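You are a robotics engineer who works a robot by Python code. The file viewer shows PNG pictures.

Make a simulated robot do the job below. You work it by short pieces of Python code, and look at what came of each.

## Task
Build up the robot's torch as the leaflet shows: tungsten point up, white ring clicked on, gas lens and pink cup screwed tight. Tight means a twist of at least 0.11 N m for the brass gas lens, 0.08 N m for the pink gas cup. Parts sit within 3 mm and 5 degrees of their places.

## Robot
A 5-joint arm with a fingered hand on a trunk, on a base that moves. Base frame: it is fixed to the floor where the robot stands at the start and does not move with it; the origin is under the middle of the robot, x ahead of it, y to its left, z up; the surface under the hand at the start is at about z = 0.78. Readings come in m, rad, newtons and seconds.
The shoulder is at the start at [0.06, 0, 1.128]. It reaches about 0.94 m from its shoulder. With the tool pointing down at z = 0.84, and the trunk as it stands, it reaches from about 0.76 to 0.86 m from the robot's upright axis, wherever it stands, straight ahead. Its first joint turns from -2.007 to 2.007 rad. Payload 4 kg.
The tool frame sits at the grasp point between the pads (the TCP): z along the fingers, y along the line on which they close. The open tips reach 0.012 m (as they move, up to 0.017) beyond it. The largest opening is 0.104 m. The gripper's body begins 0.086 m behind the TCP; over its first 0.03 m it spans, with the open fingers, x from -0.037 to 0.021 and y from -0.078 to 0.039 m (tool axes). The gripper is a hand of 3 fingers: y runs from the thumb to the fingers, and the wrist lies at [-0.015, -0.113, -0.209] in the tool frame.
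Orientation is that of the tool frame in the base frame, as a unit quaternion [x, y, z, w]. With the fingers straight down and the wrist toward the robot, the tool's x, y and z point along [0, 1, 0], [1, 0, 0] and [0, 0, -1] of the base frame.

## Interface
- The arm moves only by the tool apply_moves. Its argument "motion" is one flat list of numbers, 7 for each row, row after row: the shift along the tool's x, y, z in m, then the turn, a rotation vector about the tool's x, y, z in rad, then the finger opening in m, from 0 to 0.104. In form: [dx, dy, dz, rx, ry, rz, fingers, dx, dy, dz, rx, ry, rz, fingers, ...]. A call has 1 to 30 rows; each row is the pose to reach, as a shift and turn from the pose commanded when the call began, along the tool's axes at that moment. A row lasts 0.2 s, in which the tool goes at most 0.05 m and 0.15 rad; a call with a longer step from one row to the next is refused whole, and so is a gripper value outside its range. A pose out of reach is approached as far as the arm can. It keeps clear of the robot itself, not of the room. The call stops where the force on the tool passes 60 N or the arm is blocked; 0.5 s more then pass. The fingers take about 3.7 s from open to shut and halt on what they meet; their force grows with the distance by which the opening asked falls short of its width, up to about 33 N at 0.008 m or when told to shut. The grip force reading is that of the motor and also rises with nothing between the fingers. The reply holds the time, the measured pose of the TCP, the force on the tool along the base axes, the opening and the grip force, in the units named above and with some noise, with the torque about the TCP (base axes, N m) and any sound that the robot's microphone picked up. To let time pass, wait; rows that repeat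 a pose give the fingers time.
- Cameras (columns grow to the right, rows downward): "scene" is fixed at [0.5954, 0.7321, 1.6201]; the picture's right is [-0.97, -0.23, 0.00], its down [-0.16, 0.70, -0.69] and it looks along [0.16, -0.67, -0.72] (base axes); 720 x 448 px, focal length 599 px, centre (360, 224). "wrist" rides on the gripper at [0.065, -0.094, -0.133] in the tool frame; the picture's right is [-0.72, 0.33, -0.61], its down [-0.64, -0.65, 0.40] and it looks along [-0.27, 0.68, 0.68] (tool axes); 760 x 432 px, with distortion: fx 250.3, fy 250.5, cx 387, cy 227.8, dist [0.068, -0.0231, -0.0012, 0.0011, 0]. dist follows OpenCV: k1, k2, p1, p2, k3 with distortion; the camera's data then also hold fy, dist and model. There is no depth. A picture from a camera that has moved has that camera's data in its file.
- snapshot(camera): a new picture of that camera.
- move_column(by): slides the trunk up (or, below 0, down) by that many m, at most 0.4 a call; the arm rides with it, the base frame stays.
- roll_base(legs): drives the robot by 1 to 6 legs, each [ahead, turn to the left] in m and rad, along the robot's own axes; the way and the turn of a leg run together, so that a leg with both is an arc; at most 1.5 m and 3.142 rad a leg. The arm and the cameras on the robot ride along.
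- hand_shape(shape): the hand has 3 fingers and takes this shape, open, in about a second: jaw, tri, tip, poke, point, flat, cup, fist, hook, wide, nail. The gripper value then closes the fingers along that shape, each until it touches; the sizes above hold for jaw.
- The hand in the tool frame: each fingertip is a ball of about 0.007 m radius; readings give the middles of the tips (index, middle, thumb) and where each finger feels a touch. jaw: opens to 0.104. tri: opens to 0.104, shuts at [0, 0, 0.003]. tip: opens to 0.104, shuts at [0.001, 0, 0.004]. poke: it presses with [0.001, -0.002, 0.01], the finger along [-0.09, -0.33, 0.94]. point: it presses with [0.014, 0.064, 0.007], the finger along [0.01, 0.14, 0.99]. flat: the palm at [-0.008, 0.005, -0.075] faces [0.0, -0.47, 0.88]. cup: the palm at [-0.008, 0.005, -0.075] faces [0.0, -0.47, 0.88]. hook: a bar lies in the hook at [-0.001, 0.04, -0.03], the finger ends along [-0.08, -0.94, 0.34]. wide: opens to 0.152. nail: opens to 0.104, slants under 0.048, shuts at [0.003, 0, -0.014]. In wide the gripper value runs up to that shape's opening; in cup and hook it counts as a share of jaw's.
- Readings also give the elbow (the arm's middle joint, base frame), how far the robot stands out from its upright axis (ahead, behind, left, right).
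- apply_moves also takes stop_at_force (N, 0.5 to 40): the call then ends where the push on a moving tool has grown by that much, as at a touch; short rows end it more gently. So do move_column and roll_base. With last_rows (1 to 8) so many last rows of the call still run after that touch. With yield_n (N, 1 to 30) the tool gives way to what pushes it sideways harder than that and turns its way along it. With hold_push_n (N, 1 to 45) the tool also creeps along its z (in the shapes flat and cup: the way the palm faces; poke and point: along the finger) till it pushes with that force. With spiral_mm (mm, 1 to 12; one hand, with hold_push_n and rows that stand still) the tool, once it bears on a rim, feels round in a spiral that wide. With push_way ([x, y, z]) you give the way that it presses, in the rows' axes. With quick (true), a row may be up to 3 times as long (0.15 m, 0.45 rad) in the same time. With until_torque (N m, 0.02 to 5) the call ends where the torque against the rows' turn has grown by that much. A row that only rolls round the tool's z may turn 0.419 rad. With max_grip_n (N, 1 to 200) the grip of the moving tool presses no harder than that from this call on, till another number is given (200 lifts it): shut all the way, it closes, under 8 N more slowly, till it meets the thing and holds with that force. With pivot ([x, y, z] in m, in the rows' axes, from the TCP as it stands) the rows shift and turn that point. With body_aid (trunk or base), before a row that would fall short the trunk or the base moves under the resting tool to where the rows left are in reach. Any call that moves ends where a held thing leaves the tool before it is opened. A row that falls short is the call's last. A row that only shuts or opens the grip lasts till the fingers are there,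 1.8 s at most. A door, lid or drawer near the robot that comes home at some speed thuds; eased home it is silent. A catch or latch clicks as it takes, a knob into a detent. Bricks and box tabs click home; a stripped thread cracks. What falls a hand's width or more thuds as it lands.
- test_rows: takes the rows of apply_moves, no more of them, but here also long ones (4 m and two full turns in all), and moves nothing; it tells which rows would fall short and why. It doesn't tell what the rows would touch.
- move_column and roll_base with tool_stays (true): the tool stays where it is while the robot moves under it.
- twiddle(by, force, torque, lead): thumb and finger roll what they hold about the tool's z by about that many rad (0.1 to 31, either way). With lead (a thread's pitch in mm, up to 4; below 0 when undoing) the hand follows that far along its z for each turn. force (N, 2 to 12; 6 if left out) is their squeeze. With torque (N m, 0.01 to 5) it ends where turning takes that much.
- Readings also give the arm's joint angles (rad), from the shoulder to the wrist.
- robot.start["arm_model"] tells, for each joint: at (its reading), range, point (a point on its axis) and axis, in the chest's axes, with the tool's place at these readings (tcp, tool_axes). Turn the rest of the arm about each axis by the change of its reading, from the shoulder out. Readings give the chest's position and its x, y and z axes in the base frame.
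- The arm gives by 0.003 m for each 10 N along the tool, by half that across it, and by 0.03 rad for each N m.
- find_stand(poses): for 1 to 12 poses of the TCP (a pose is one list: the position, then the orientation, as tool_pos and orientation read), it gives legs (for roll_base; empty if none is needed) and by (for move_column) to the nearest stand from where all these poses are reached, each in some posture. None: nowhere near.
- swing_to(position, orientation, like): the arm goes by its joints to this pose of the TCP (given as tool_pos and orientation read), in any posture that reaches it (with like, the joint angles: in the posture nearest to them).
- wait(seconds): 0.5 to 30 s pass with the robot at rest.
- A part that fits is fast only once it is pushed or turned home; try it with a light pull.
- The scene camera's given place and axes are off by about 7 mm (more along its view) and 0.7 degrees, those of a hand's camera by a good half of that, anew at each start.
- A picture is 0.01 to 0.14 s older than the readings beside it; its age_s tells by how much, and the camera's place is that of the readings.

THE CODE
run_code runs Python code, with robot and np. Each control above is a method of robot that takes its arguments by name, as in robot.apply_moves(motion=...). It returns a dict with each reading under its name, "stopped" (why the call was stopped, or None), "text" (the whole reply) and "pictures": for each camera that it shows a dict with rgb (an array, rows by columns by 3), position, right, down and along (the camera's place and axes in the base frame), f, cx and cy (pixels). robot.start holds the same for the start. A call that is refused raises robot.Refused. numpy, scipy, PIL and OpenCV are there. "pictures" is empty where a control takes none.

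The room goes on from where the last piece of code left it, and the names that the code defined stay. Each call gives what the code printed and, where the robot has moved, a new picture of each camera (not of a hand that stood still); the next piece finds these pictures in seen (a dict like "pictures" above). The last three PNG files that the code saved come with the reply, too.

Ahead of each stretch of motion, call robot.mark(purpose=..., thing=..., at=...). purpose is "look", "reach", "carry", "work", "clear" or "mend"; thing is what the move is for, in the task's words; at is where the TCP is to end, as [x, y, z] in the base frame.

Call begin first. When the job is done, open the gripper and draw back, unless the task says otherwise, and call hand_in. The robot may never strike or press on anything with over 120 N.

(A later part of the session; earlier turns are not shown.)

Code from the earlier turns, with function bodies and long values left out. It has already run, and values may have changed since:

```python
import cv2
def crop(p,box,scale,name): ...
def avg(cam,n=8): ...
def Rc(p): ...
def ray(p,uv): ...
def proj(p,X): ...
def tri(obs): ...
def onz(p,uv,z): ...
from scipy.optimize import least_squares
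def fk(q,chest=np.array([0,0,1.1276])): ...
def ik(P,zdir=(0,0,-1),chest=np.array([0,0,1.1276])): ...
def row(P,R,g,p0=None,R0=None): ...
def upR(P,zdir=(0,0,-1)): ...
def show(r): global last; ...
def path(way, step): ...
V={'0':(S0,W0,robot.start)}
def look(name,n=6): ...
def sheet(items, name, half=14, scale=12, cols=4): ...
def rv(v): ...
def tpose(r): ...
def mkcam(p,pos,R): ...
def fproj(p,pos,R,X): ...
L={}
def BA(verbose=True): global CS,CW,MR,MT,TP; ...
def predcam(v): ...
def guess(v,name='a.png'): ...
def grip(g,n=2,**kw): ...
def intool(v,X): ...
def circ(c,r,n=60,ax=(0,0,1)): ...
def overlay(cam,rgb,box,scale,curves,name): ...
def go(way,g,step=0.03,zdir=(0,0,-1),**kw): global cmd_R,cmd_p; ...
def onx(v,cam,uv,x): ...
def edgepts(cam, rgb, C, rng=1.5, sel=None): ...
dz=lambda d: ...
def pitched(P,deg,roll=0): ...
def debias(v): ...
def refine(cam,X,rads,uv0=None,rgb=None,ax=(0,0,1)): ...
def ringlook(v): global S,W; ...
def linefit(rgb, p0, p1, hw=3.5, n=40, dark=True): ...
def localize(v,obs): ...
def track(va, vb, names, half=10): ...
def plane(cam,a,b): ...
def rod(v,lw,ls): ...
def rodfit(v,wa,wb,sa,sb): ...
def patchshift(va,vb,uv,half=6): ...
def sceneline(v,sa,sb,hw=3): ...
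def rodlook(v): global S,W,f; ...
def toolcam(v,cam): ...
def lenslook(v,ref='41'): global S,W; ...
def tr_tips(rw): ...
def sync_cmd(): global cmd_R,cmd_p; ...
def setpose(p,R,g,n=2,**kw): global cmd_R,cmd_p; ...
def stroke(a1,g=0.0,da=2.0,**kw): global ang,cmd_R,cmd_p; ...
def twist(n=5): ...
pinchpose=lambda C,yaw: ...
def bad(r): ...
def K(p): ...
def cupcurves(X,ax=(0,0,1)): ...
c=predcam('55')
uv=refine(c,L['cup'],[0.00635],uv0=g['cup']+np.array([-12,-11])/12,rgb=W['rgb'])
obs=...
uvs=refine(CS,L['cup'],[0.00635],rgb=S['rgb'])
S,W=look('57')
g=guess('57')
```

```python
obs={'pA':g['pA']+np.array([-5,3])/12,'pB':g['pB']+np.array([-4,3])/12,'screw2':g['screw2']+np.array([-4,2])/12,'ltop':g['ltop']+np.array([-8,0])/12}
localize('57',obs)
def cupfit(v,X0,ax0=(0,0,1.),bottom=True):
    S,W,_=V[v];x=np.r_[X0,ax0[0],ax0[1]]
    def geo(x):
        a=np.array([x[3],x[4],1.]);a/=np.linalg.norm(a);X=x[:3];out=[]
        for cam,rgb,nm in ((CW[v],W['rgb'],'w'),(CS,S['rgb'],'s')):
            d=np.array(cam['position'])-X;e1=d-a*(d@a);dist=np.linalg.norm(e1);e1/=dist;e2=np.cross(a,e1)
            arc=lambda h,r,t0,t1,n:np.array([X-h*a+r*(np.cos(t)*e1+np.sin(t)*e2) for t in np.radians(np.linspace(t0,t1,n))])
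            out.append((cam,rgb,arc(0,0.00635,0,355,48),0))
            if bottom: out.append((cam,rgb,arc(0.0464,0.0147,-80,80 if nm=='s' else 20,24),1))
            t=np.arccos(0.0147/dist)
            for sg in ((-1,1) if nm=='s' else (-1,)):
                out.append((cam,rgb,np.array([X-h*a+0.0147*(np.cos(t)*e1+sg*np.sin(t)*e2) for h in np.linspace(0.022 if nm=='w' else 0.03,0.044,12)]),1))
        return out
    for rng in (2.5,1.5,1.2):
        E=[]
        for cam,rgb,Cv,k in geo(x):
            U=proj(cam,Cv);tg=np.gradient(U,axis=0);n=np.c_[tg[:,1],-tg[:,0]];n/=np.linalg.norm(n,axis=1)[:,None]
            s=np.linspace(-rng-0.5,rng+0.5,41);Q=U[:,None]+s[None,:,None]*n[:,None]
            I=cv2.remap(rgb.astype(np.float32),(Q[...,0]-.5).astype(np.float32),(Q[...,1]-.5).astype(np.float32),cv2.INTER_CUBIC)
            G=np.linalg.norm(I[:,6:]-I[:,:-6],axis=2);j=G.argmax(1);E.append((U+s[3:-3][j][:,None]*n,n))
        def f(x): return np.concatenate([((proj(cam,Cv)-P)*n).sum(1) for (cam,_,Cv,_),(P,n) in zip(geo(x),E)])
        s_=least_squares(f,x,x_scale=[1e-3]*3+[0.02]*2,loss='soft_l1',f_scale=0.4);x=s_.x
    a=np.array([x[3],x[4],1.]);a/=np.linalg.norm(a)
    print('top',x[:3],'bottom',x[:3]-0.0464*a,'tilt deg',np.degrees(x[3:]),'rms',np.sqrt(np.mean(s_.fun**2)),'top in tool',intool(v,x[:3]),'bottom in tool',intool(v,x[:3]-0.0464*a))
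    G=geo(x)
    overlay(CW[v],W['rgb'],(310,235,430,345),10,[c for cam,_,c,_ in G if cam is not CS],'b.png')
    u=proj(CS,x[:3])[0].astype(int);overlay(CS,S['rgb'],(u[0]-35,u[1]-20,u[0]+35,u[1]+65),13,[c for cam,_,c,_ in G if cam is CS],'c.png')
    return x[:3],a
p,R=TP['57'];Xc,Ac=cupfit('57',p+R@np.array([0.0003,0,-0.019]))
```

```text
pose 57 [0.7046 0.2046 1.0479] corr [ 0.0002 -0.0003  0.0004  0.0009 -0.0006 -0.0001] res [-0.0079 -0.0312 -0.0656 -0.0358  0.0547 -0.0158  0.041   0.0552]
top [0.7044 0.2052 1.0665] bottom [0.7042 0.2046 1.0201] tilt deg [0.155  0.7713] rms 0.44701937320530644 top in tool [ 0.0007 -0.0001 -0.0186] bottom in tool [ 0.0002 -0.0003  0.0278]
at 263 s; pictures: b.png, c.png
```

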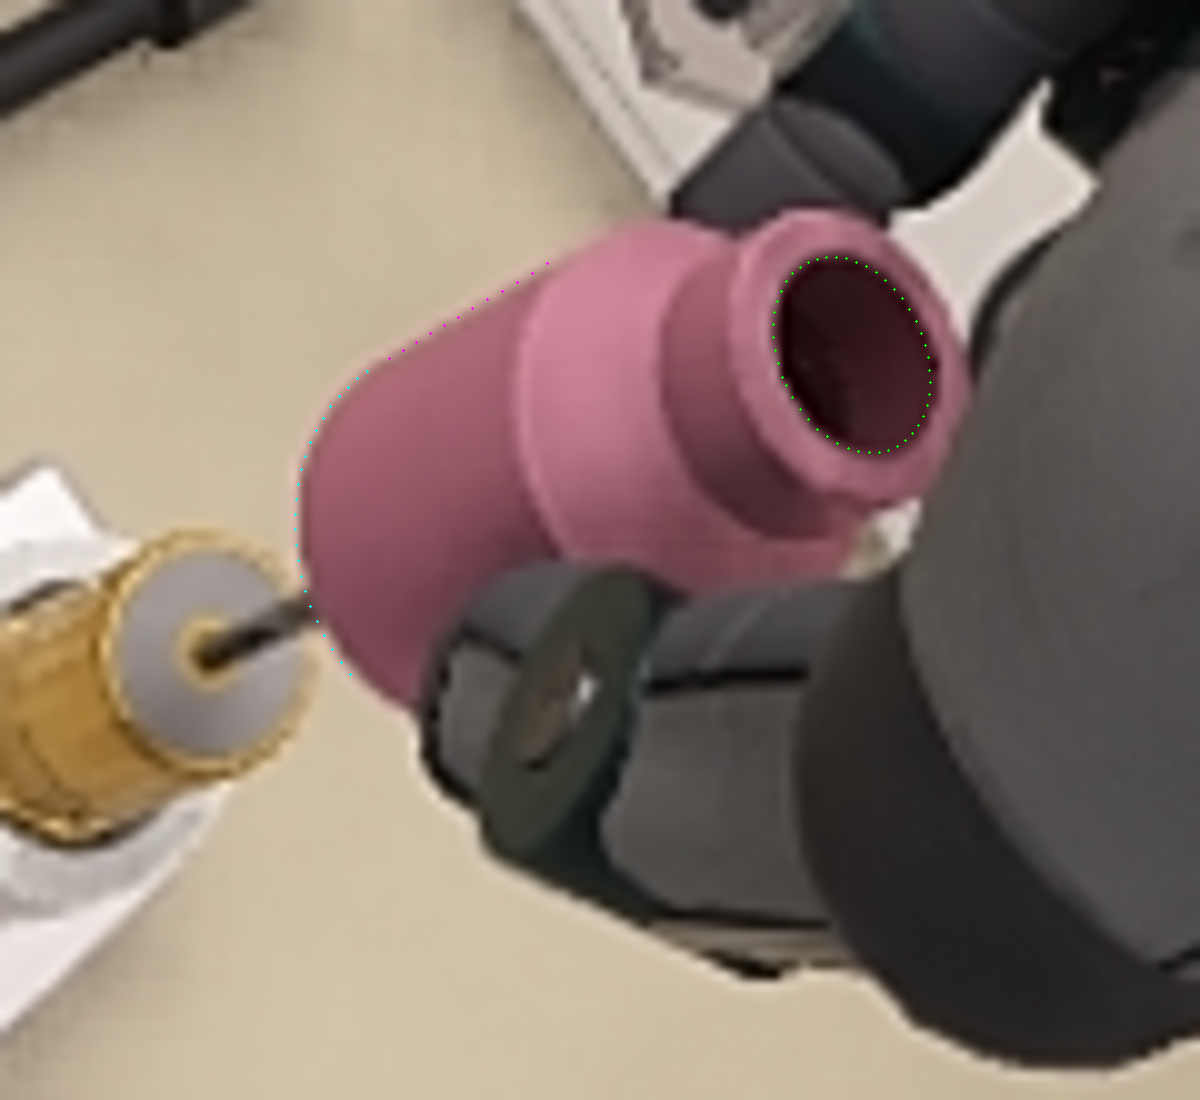

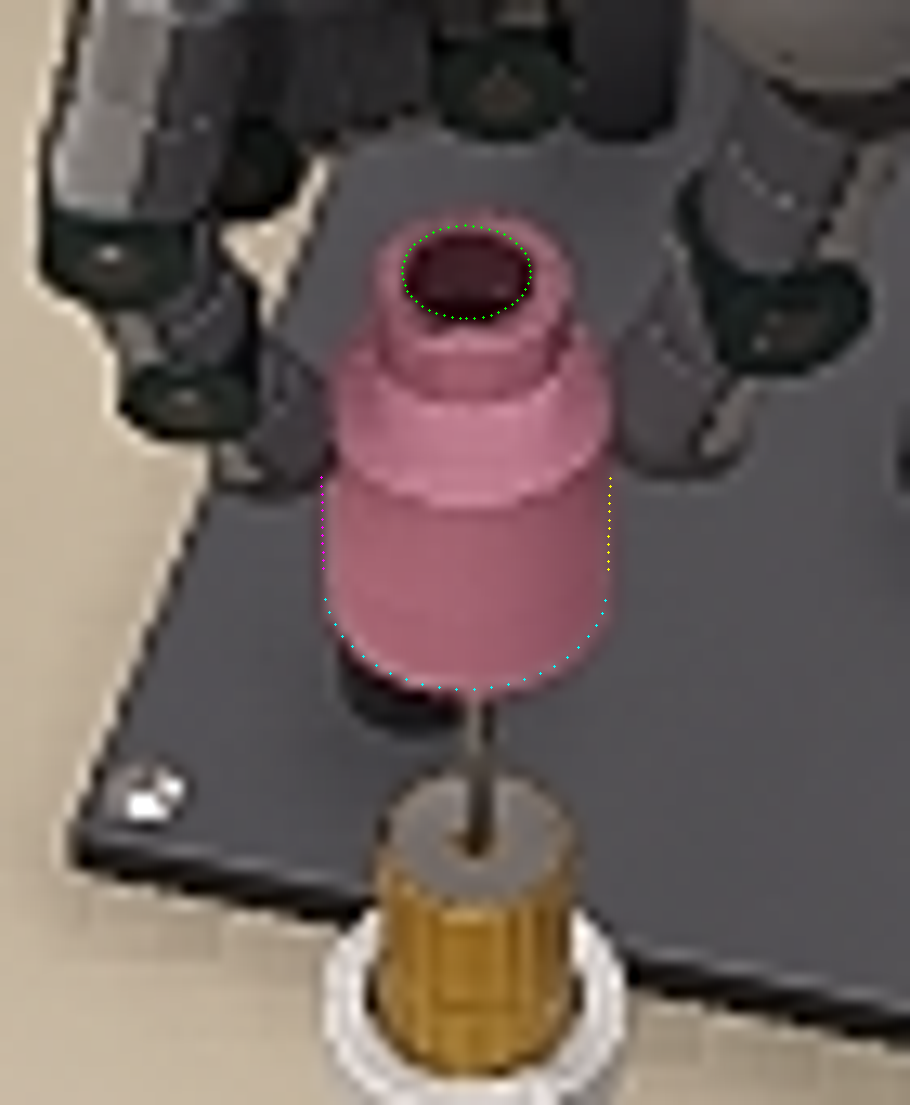

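```python
r=go(np.array([0.7022,0.2051,1.0105]),0.0,step=0.008)
S,W=look('58');localize('58',track('57','58',['pA','pB','screw2'],10))
p,R=TP['58'];Xc,Ac=cupfit('58',p+R@np.array([0.0007,0,-0.0186]))
```

```text
time_s: 264.9 | tool_pos: [0.7019, 0.204, 1.0096] | wrist_force: [-0.2, 0.1, -0.2] | ft_torque: [0.02, -0.02, -0.01] | finger_gap: 0.026 | grip_force: 6.3 | shape: tip | fingertips: [[0.0002, 0.0198, 0.0042], [-0.0097, -0.0023, -0.0587], [-0.0013, -0.0198, 0.0035]] | touch: [[-0.0012, 0.0146, 0.0039], -, [0.0005, -0.0138, 0.0033]] | joint angles: [-0.286, 0.661, 0.0, 1.459, 0.0, 0.374, 0.0] | joints allow a turn about the tool's z of: [0.0, 0.0] | chest position: [-0.0, 0.0006, 1.1286]
   z axis [-0.0012 -0.0016 -1.    ] yaw 16.35 cmd [0.7022 0.2051 1.0105] stopped None
pose 58 [0.7017 0.2051 1.0098] corr [-0.0002  0.0011  0.0002 -0.0001 -0.0005 -0.0013] res [-0.0177  0.1437 -0.137  -0.3929  0.176   0.1545]
top [0.7015 0.2054 1.0283] bottom [0.701  0.2046 0.9819] tilt deg [0.5259 0.9599] rms 0.40772019911370344 top in tool [ 0.0003 -0.0002 -0.0185] bottom in tool [-0.0002 -0.0007  0.0279]
at 265 s; pictures: scene, wrist, b.png, c.png
```

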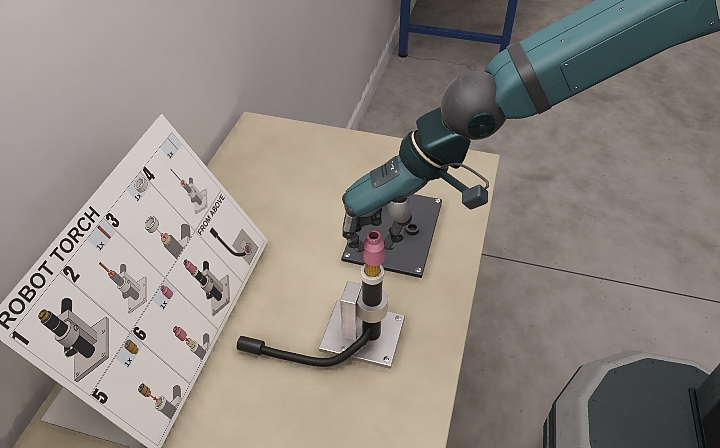

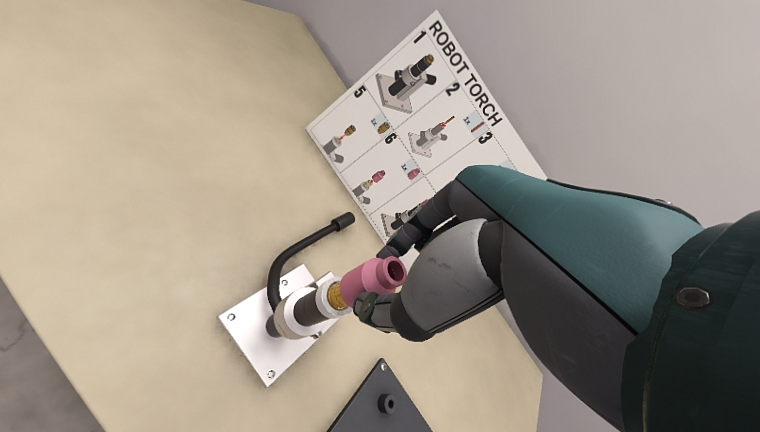

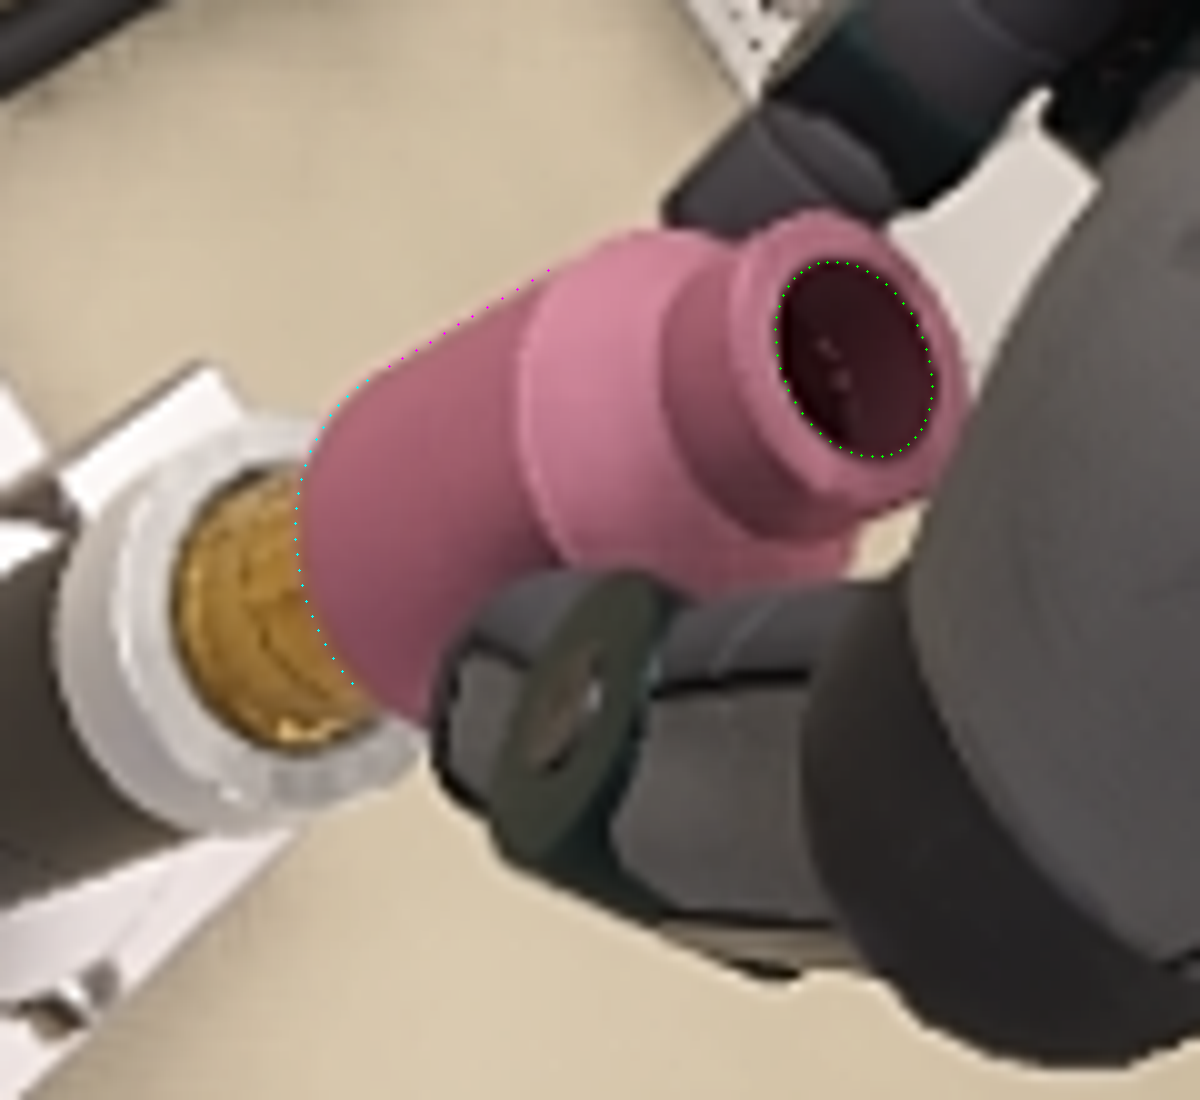

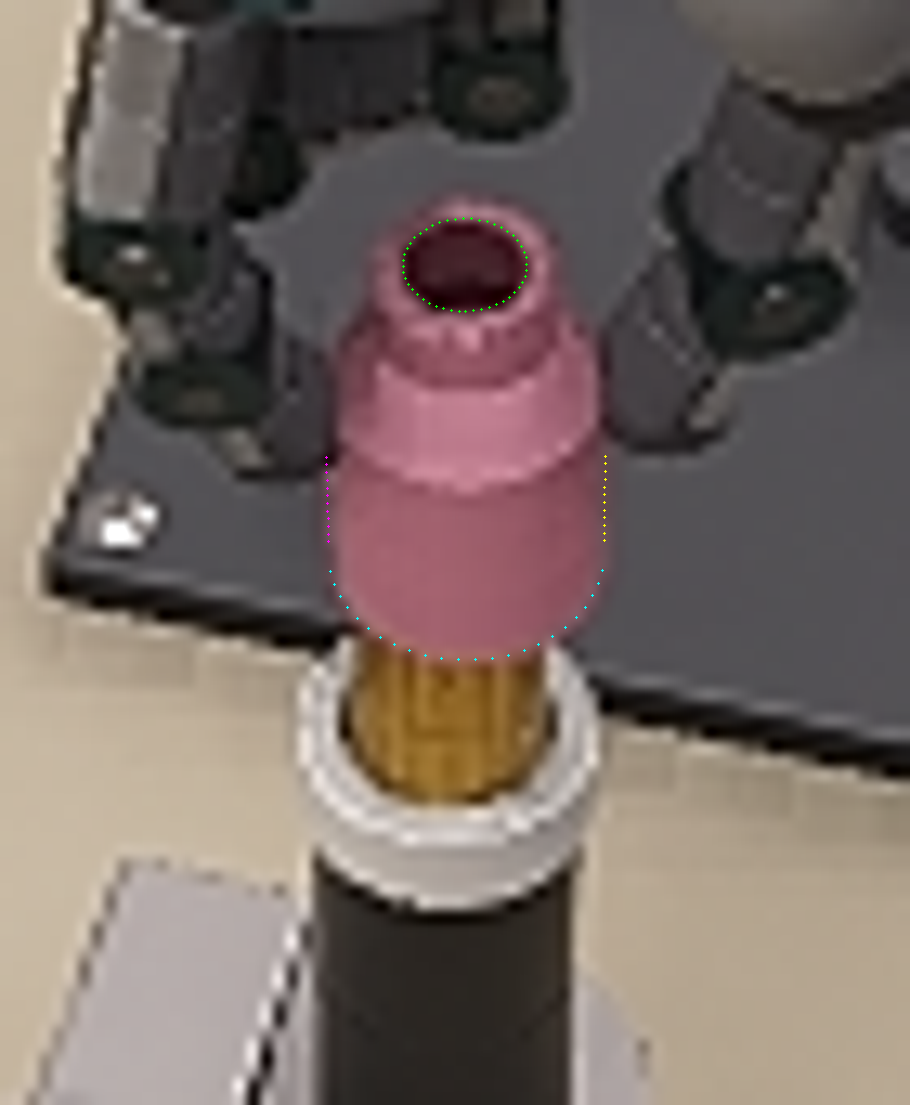

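```python
r=go([np.array([0.7039,0.2053,1.0098]),np.array([0.7039,0.2052,0.981])],0.0,step=0.0018,stop_at_force=2.5)
S,W=look('59');localize('59',track('41','59',['pA','pB','screw2'],10))
p,R=TP['59'];Xc,Ac=cupfit('59',p+R@np.array([0.0003,0,-0.0186]))
```

```text
time_s: 269.1 | tool_pos: [0.7049, 0.2058, 0.9872] | wrist_force: [0.5, -0.4, 1.0] | ft_torque: [0.02, 0.01, 0.0] | finger_gap: 0.026 | grip_force: 6.0 | shape: tip | fingertips: [[0.0004, 0.0176, 0.0033], [-0.0097, -0.0023, -0.0587], [-0.0005, -0.0208, 0.0024]] | touch: [[-0.0001, 0.014, 0.0045], -, [0.001, -0.0155, 0.0033]] | joint angles: [-0.286, 0.7, 0.0, 1.463, 0.0, 0.333, 0.0] | joints allow a turn about the tool's z of: [0.0, 0.0] | chest position: [-0.0002, 0.0005, 1.1286] | stopped in row 19: the force on the tool changed by as much as was asked; the commanded pose now lies on the row's line, as far along as the tool got
   z axis [-0.0012 -0.0016 -1.    ] yaw 16.35 cmd [0.7039 0.2052 0.9872] stopped stopped in row 19: the force on the tool changed by as much as was asked; the commanded pose now lies on the row's line, as far along as the tool got
pose 59 [0.7043 0.2055 0.9871] corr [-0.0006 -0.0003 -0.0001 -0.0004  0.0004  0.0001] res [-0.0474  0.0394  0.0416 -0.0399  0.0002  0.0321]
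top [0.7027 0.2057 1.0058] bottom [0.7023 0.2053 0.9594] tilt deg [0.4753 0.4619] rms 0.5136645547199938 top in tool [ 0.0006 -0.0015 -0.0187] bottom in tool [ 0.0005 -0.0019  0.0277]
at 269 s; pictures: scene, wrist, b.png, c.png
```

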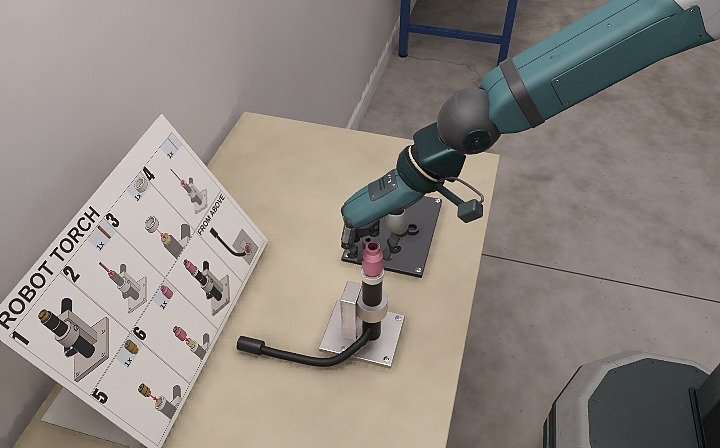

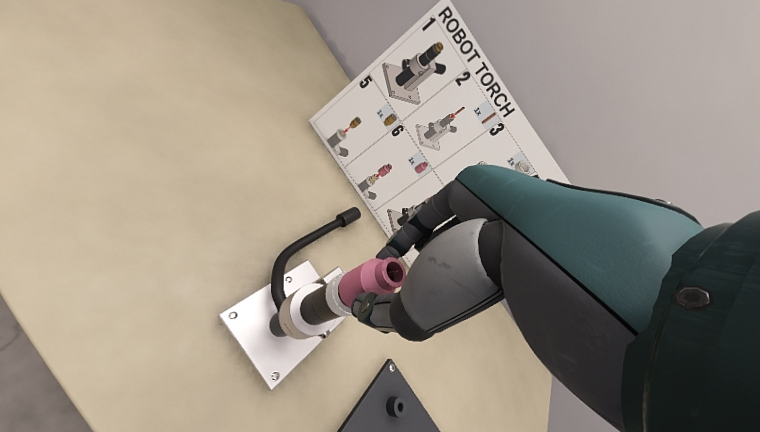

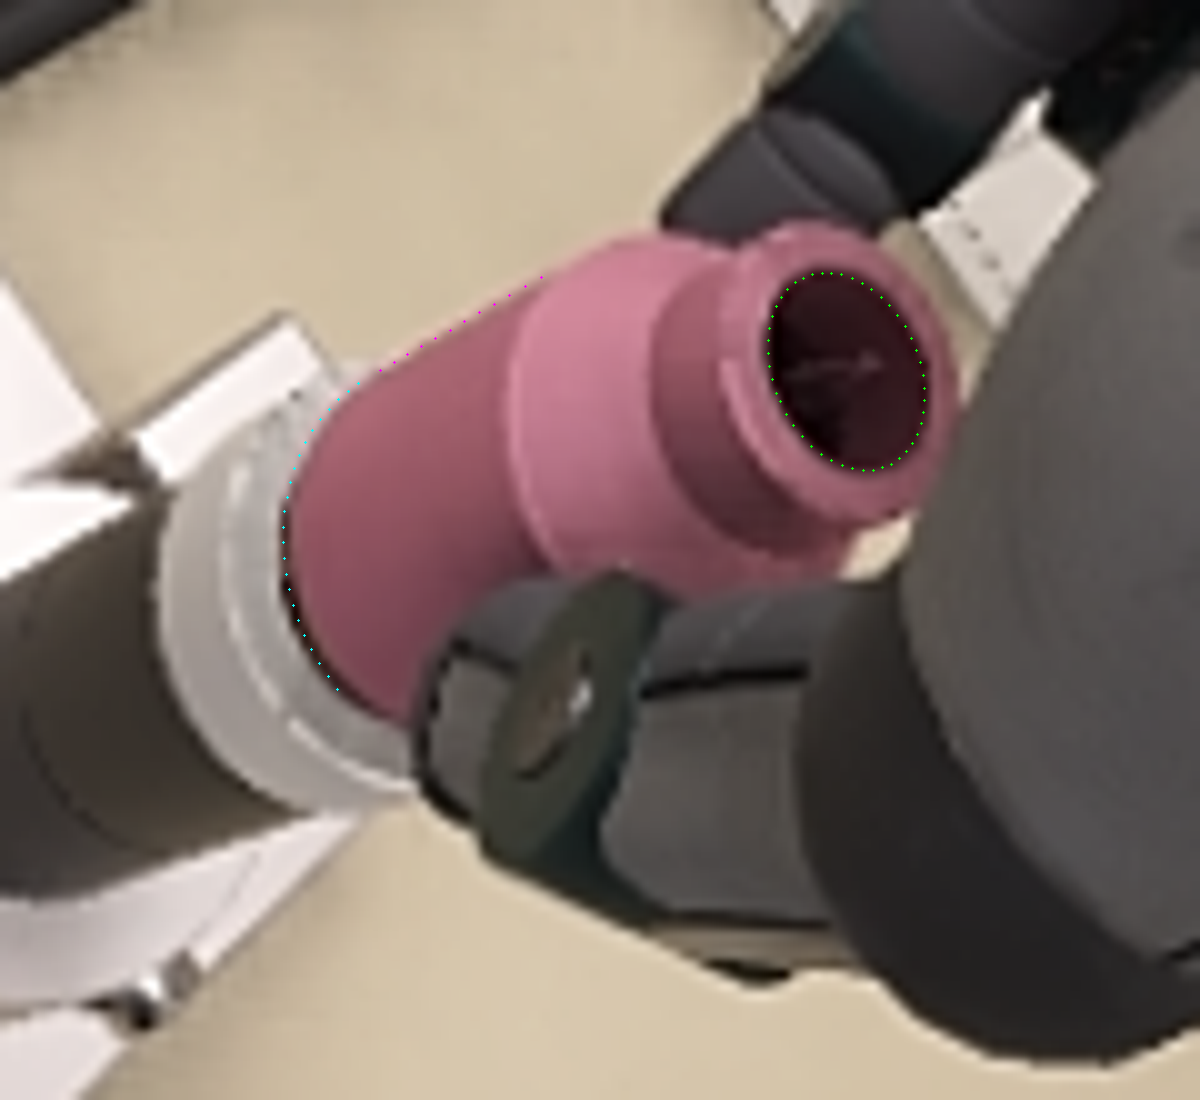

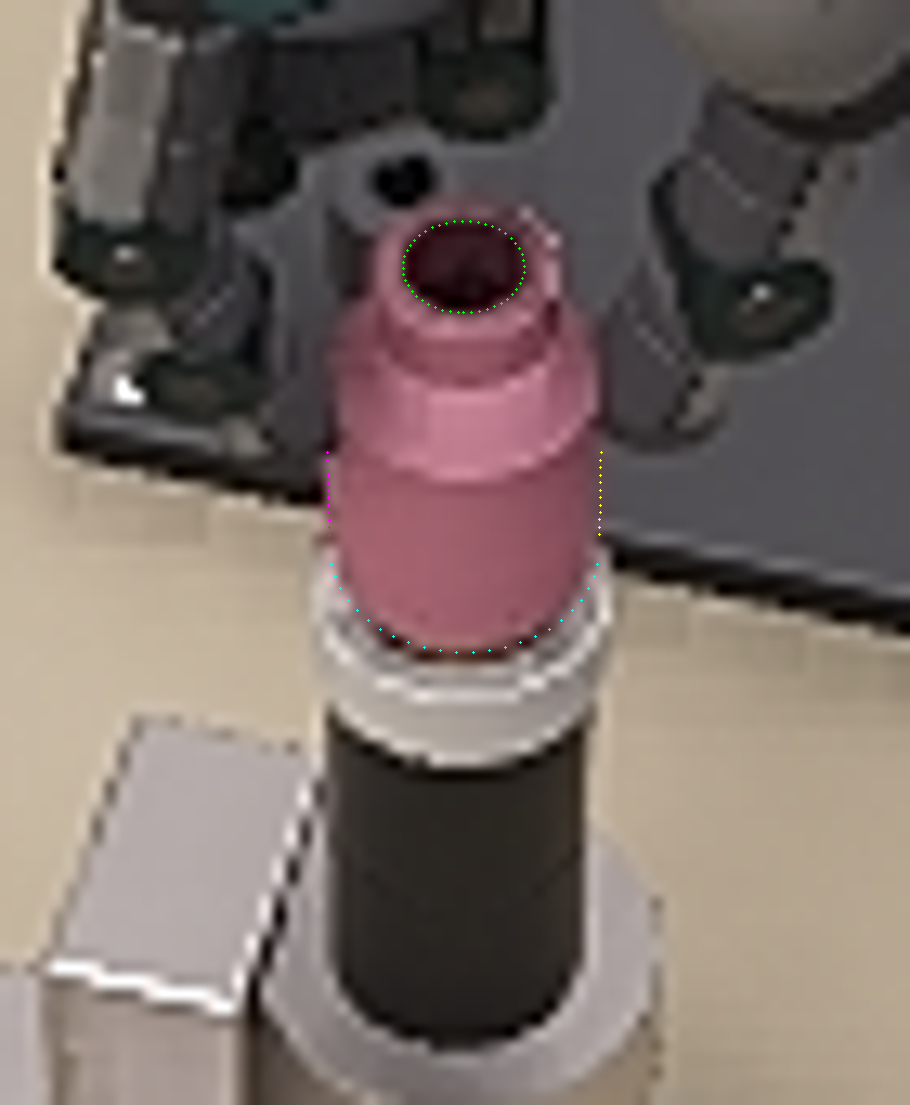

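```python
robot.mark(purpose='work',thing='pink gas cup',at=[0.7039,0.2052,0.981])
r=robot.twiddle(by=6.28,force=6,torque=0.06,lead=1.5);show(r)
S,W=look('60');localize('60',track('59','60',['pA','pB','screw2'],10))
p,R=TP['60'];Xc,Ac=cupfit('60',Xc-dz(0.0015),bottom=False)
```

```text
time_s: 287.7 | tool_pos: [0.7052, 0.2056, 0.986] | wrist_force: [0.7, 0.3, 0.6] | ft_torque: [0.0, 0.0, 0.0] | finger_gap: 0.0317 | grip_force: 0.0 | shape: tip | fingertips: [[0.0057, 0.0229, 0.0036], [-0.009, -0.0031, -0.0515], [-0.0049, -0.0237, 0.0031]] | joint angles: [-0.284, 0.703, 0.0, 1.461, 0.0, 0.332, -0.002] | chest position: [-0.0, 0.0006, 1.1286] | fingers rolled: 6.248 | strokes: 9
   z axis [-0.0012 -0.0016 -1.    ] yaw 16.35 cmd [0.7039 0.2052 0.9872] stopped None
pose 60 [0.7051 0.2049 0.9858] corr [-0.0001 -0.0007 -0.0002 -0.0003  0.0001 -0.0006] res [ 0.0308  0.0108 -0.0047 -0.0152 -0.0238  0.0413]
top [0.7024 0.2058 1.0043] bottom [0.7033 0.2049 0.9579] tilt deg [-1.0525  1.095 ] rms 0.392794568346469 top in tool [ 0.0016 -0.0024 -0.0185] bottom in tool [ 0.0006 -0.0017  0.0279]
at 288 s; pictures: scene, wrist, b.png, c.png
```

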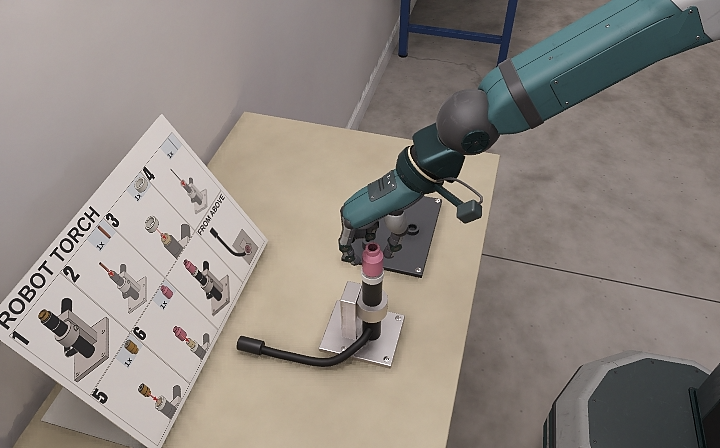

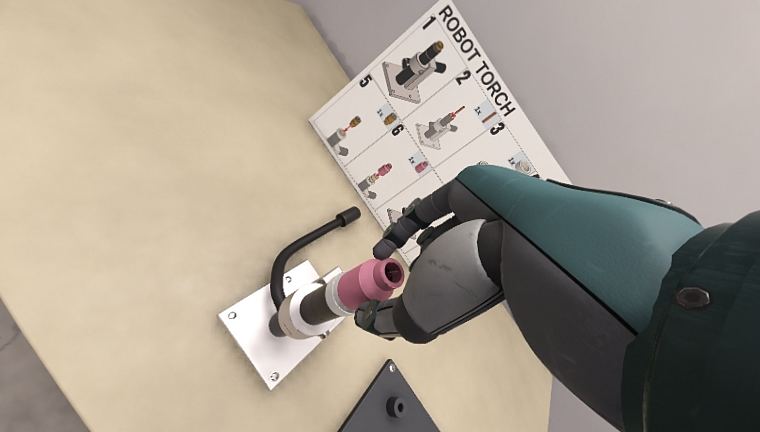

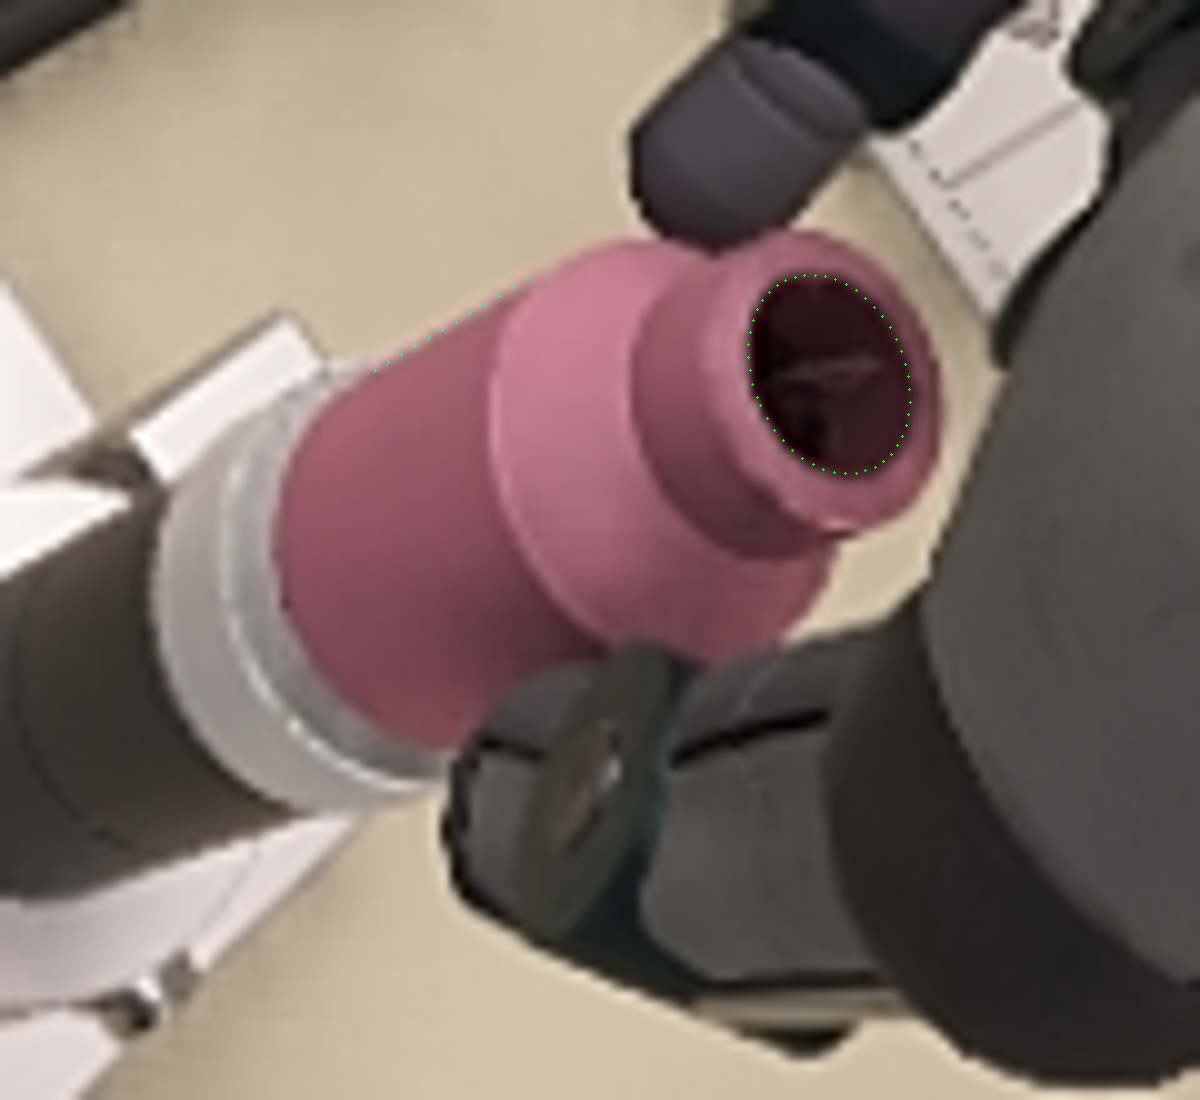

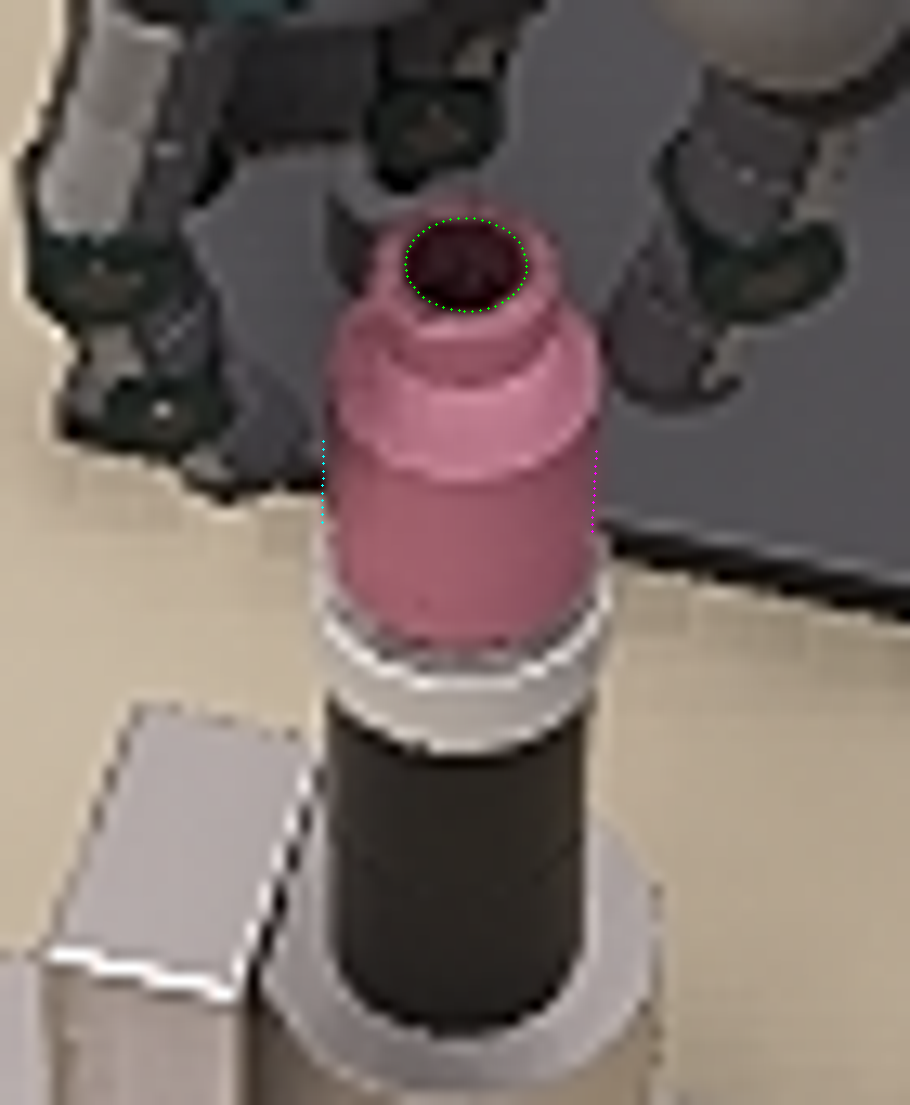

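```python
r=robot.twiddle(by=17,force=6,torque=0.06,lead=1.5);show(r)
S,W=look('61');localize('61',track('60','61',['pA','pB','screw2'],10))
p,R=TP['61'];Xc,Ac=cupfit('61',np.r_[Xc[:2],p[2]+0.0185],bottom=True)
```

```text
time_s: 310.4 | tool_pos: [0.7047, 0.2053, 0.9846] | wrist_force: [0.5, 0.0, -0.7] | mean force: [-1.49, -1.04, 0.02] | ft_torque: [0.0, 0.01, -0.01] | finger_gap: 0.0317 | grip_force: 0.0 | shape: tip | fingertips: [[0.0003, 0.023, 0.0043], [-0.0081, -0.0032, -0.0511], [0.0004, -0.0246, 0.003]] | joint angles: [-0.284, 0.705, 0.0, 1.463, 0.0, 0.328, -0.002] | chest position: [-0.0, 0.0005, 1.1286] | fingers rolled: 7.365 | strokes: 10 | stopped: the twist at the wrist rose to the torque asked for
   z axis [-0.0012 -0.0016 -1.    ] yaw 16.35 cmd [0.7039 0.2052 0.9872] stopped the twist at the wrist rose to the torque asked for
pose 61 [0.705  0.2051 0.9845] corr [ 0.0003 -0.0002 -0.0001 -0.0001 -0.0001 -0.    ] res [-0.0071  0.015   0.0328 -0.0247 -0.0227  0.0201]
top [0.7025 0.2057 1.0018] bottom [0.7029 0.2051 0.9554] tilt deg [-0.4203  0.7063] rms 0.4740441572157261 top in tool [ 0.0013 -0.0022 -0.0173] bottom in tool [ 0.0007 -0.0019  0.0291]
at 310 s; pictures: scene, wrist, b.png, c.png
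```

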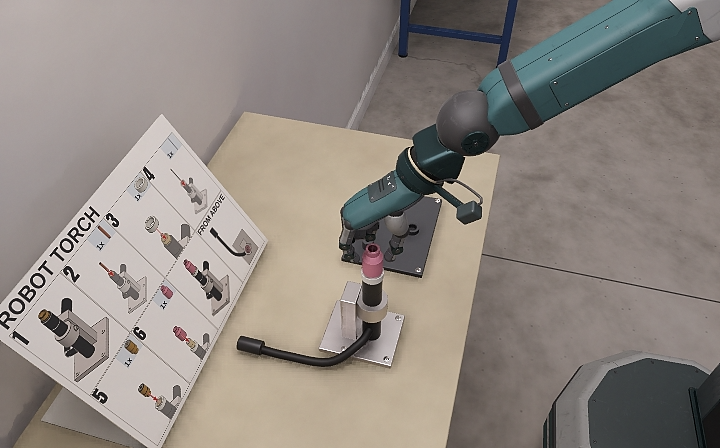

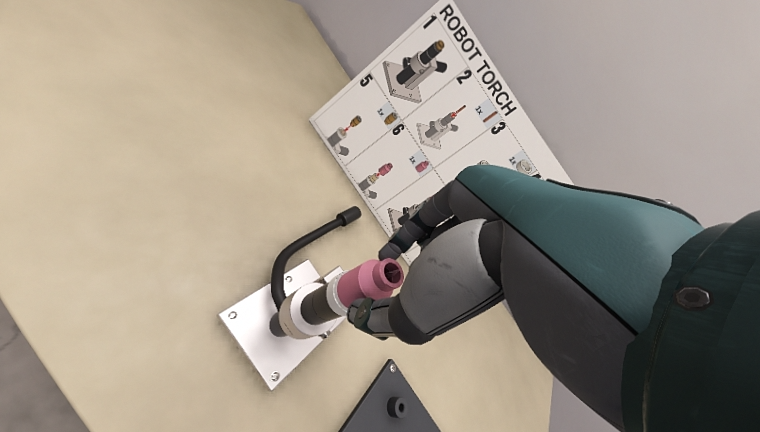

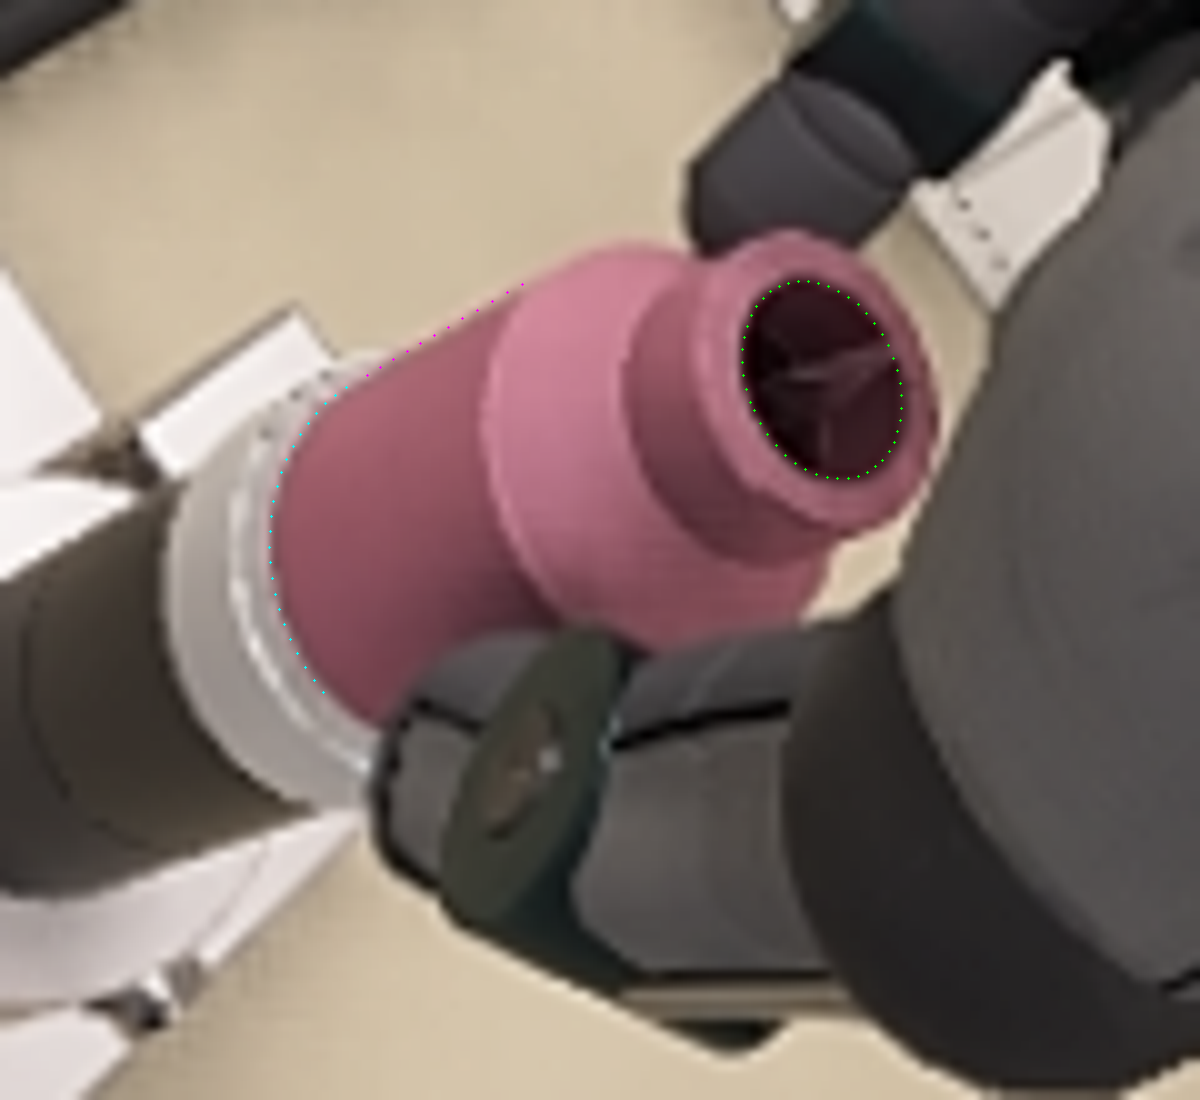

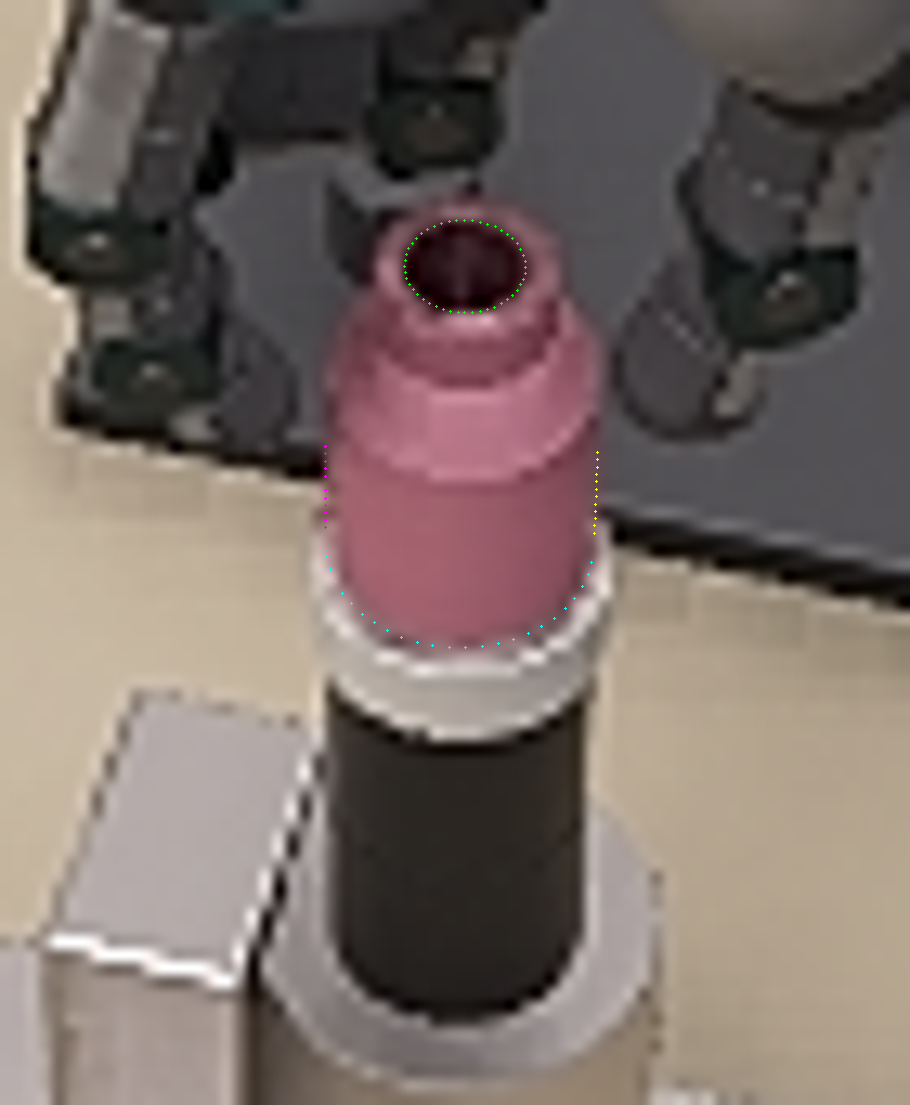

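```python
T=L['torch']
def rc(z): return [circ(np.r_[T[:2],z],0.0162),circ(np.r_[T[:2],z],0.0115)]
overlay(CW['58'],V['58'][1]['rgb'],(305,262,375,332),14,rc(0.953)+rc(0.955),'a.png')
overlay(CS,V['57'][0]['rgb'],(352,250,394,292),22,rc(0.953)+rc(0.955),'c.png')
crop(V['55'][1],(300,0,440,140),8,'b.png')
```

```text
at 310 s; pictures: a.png, c.png, b.png
```

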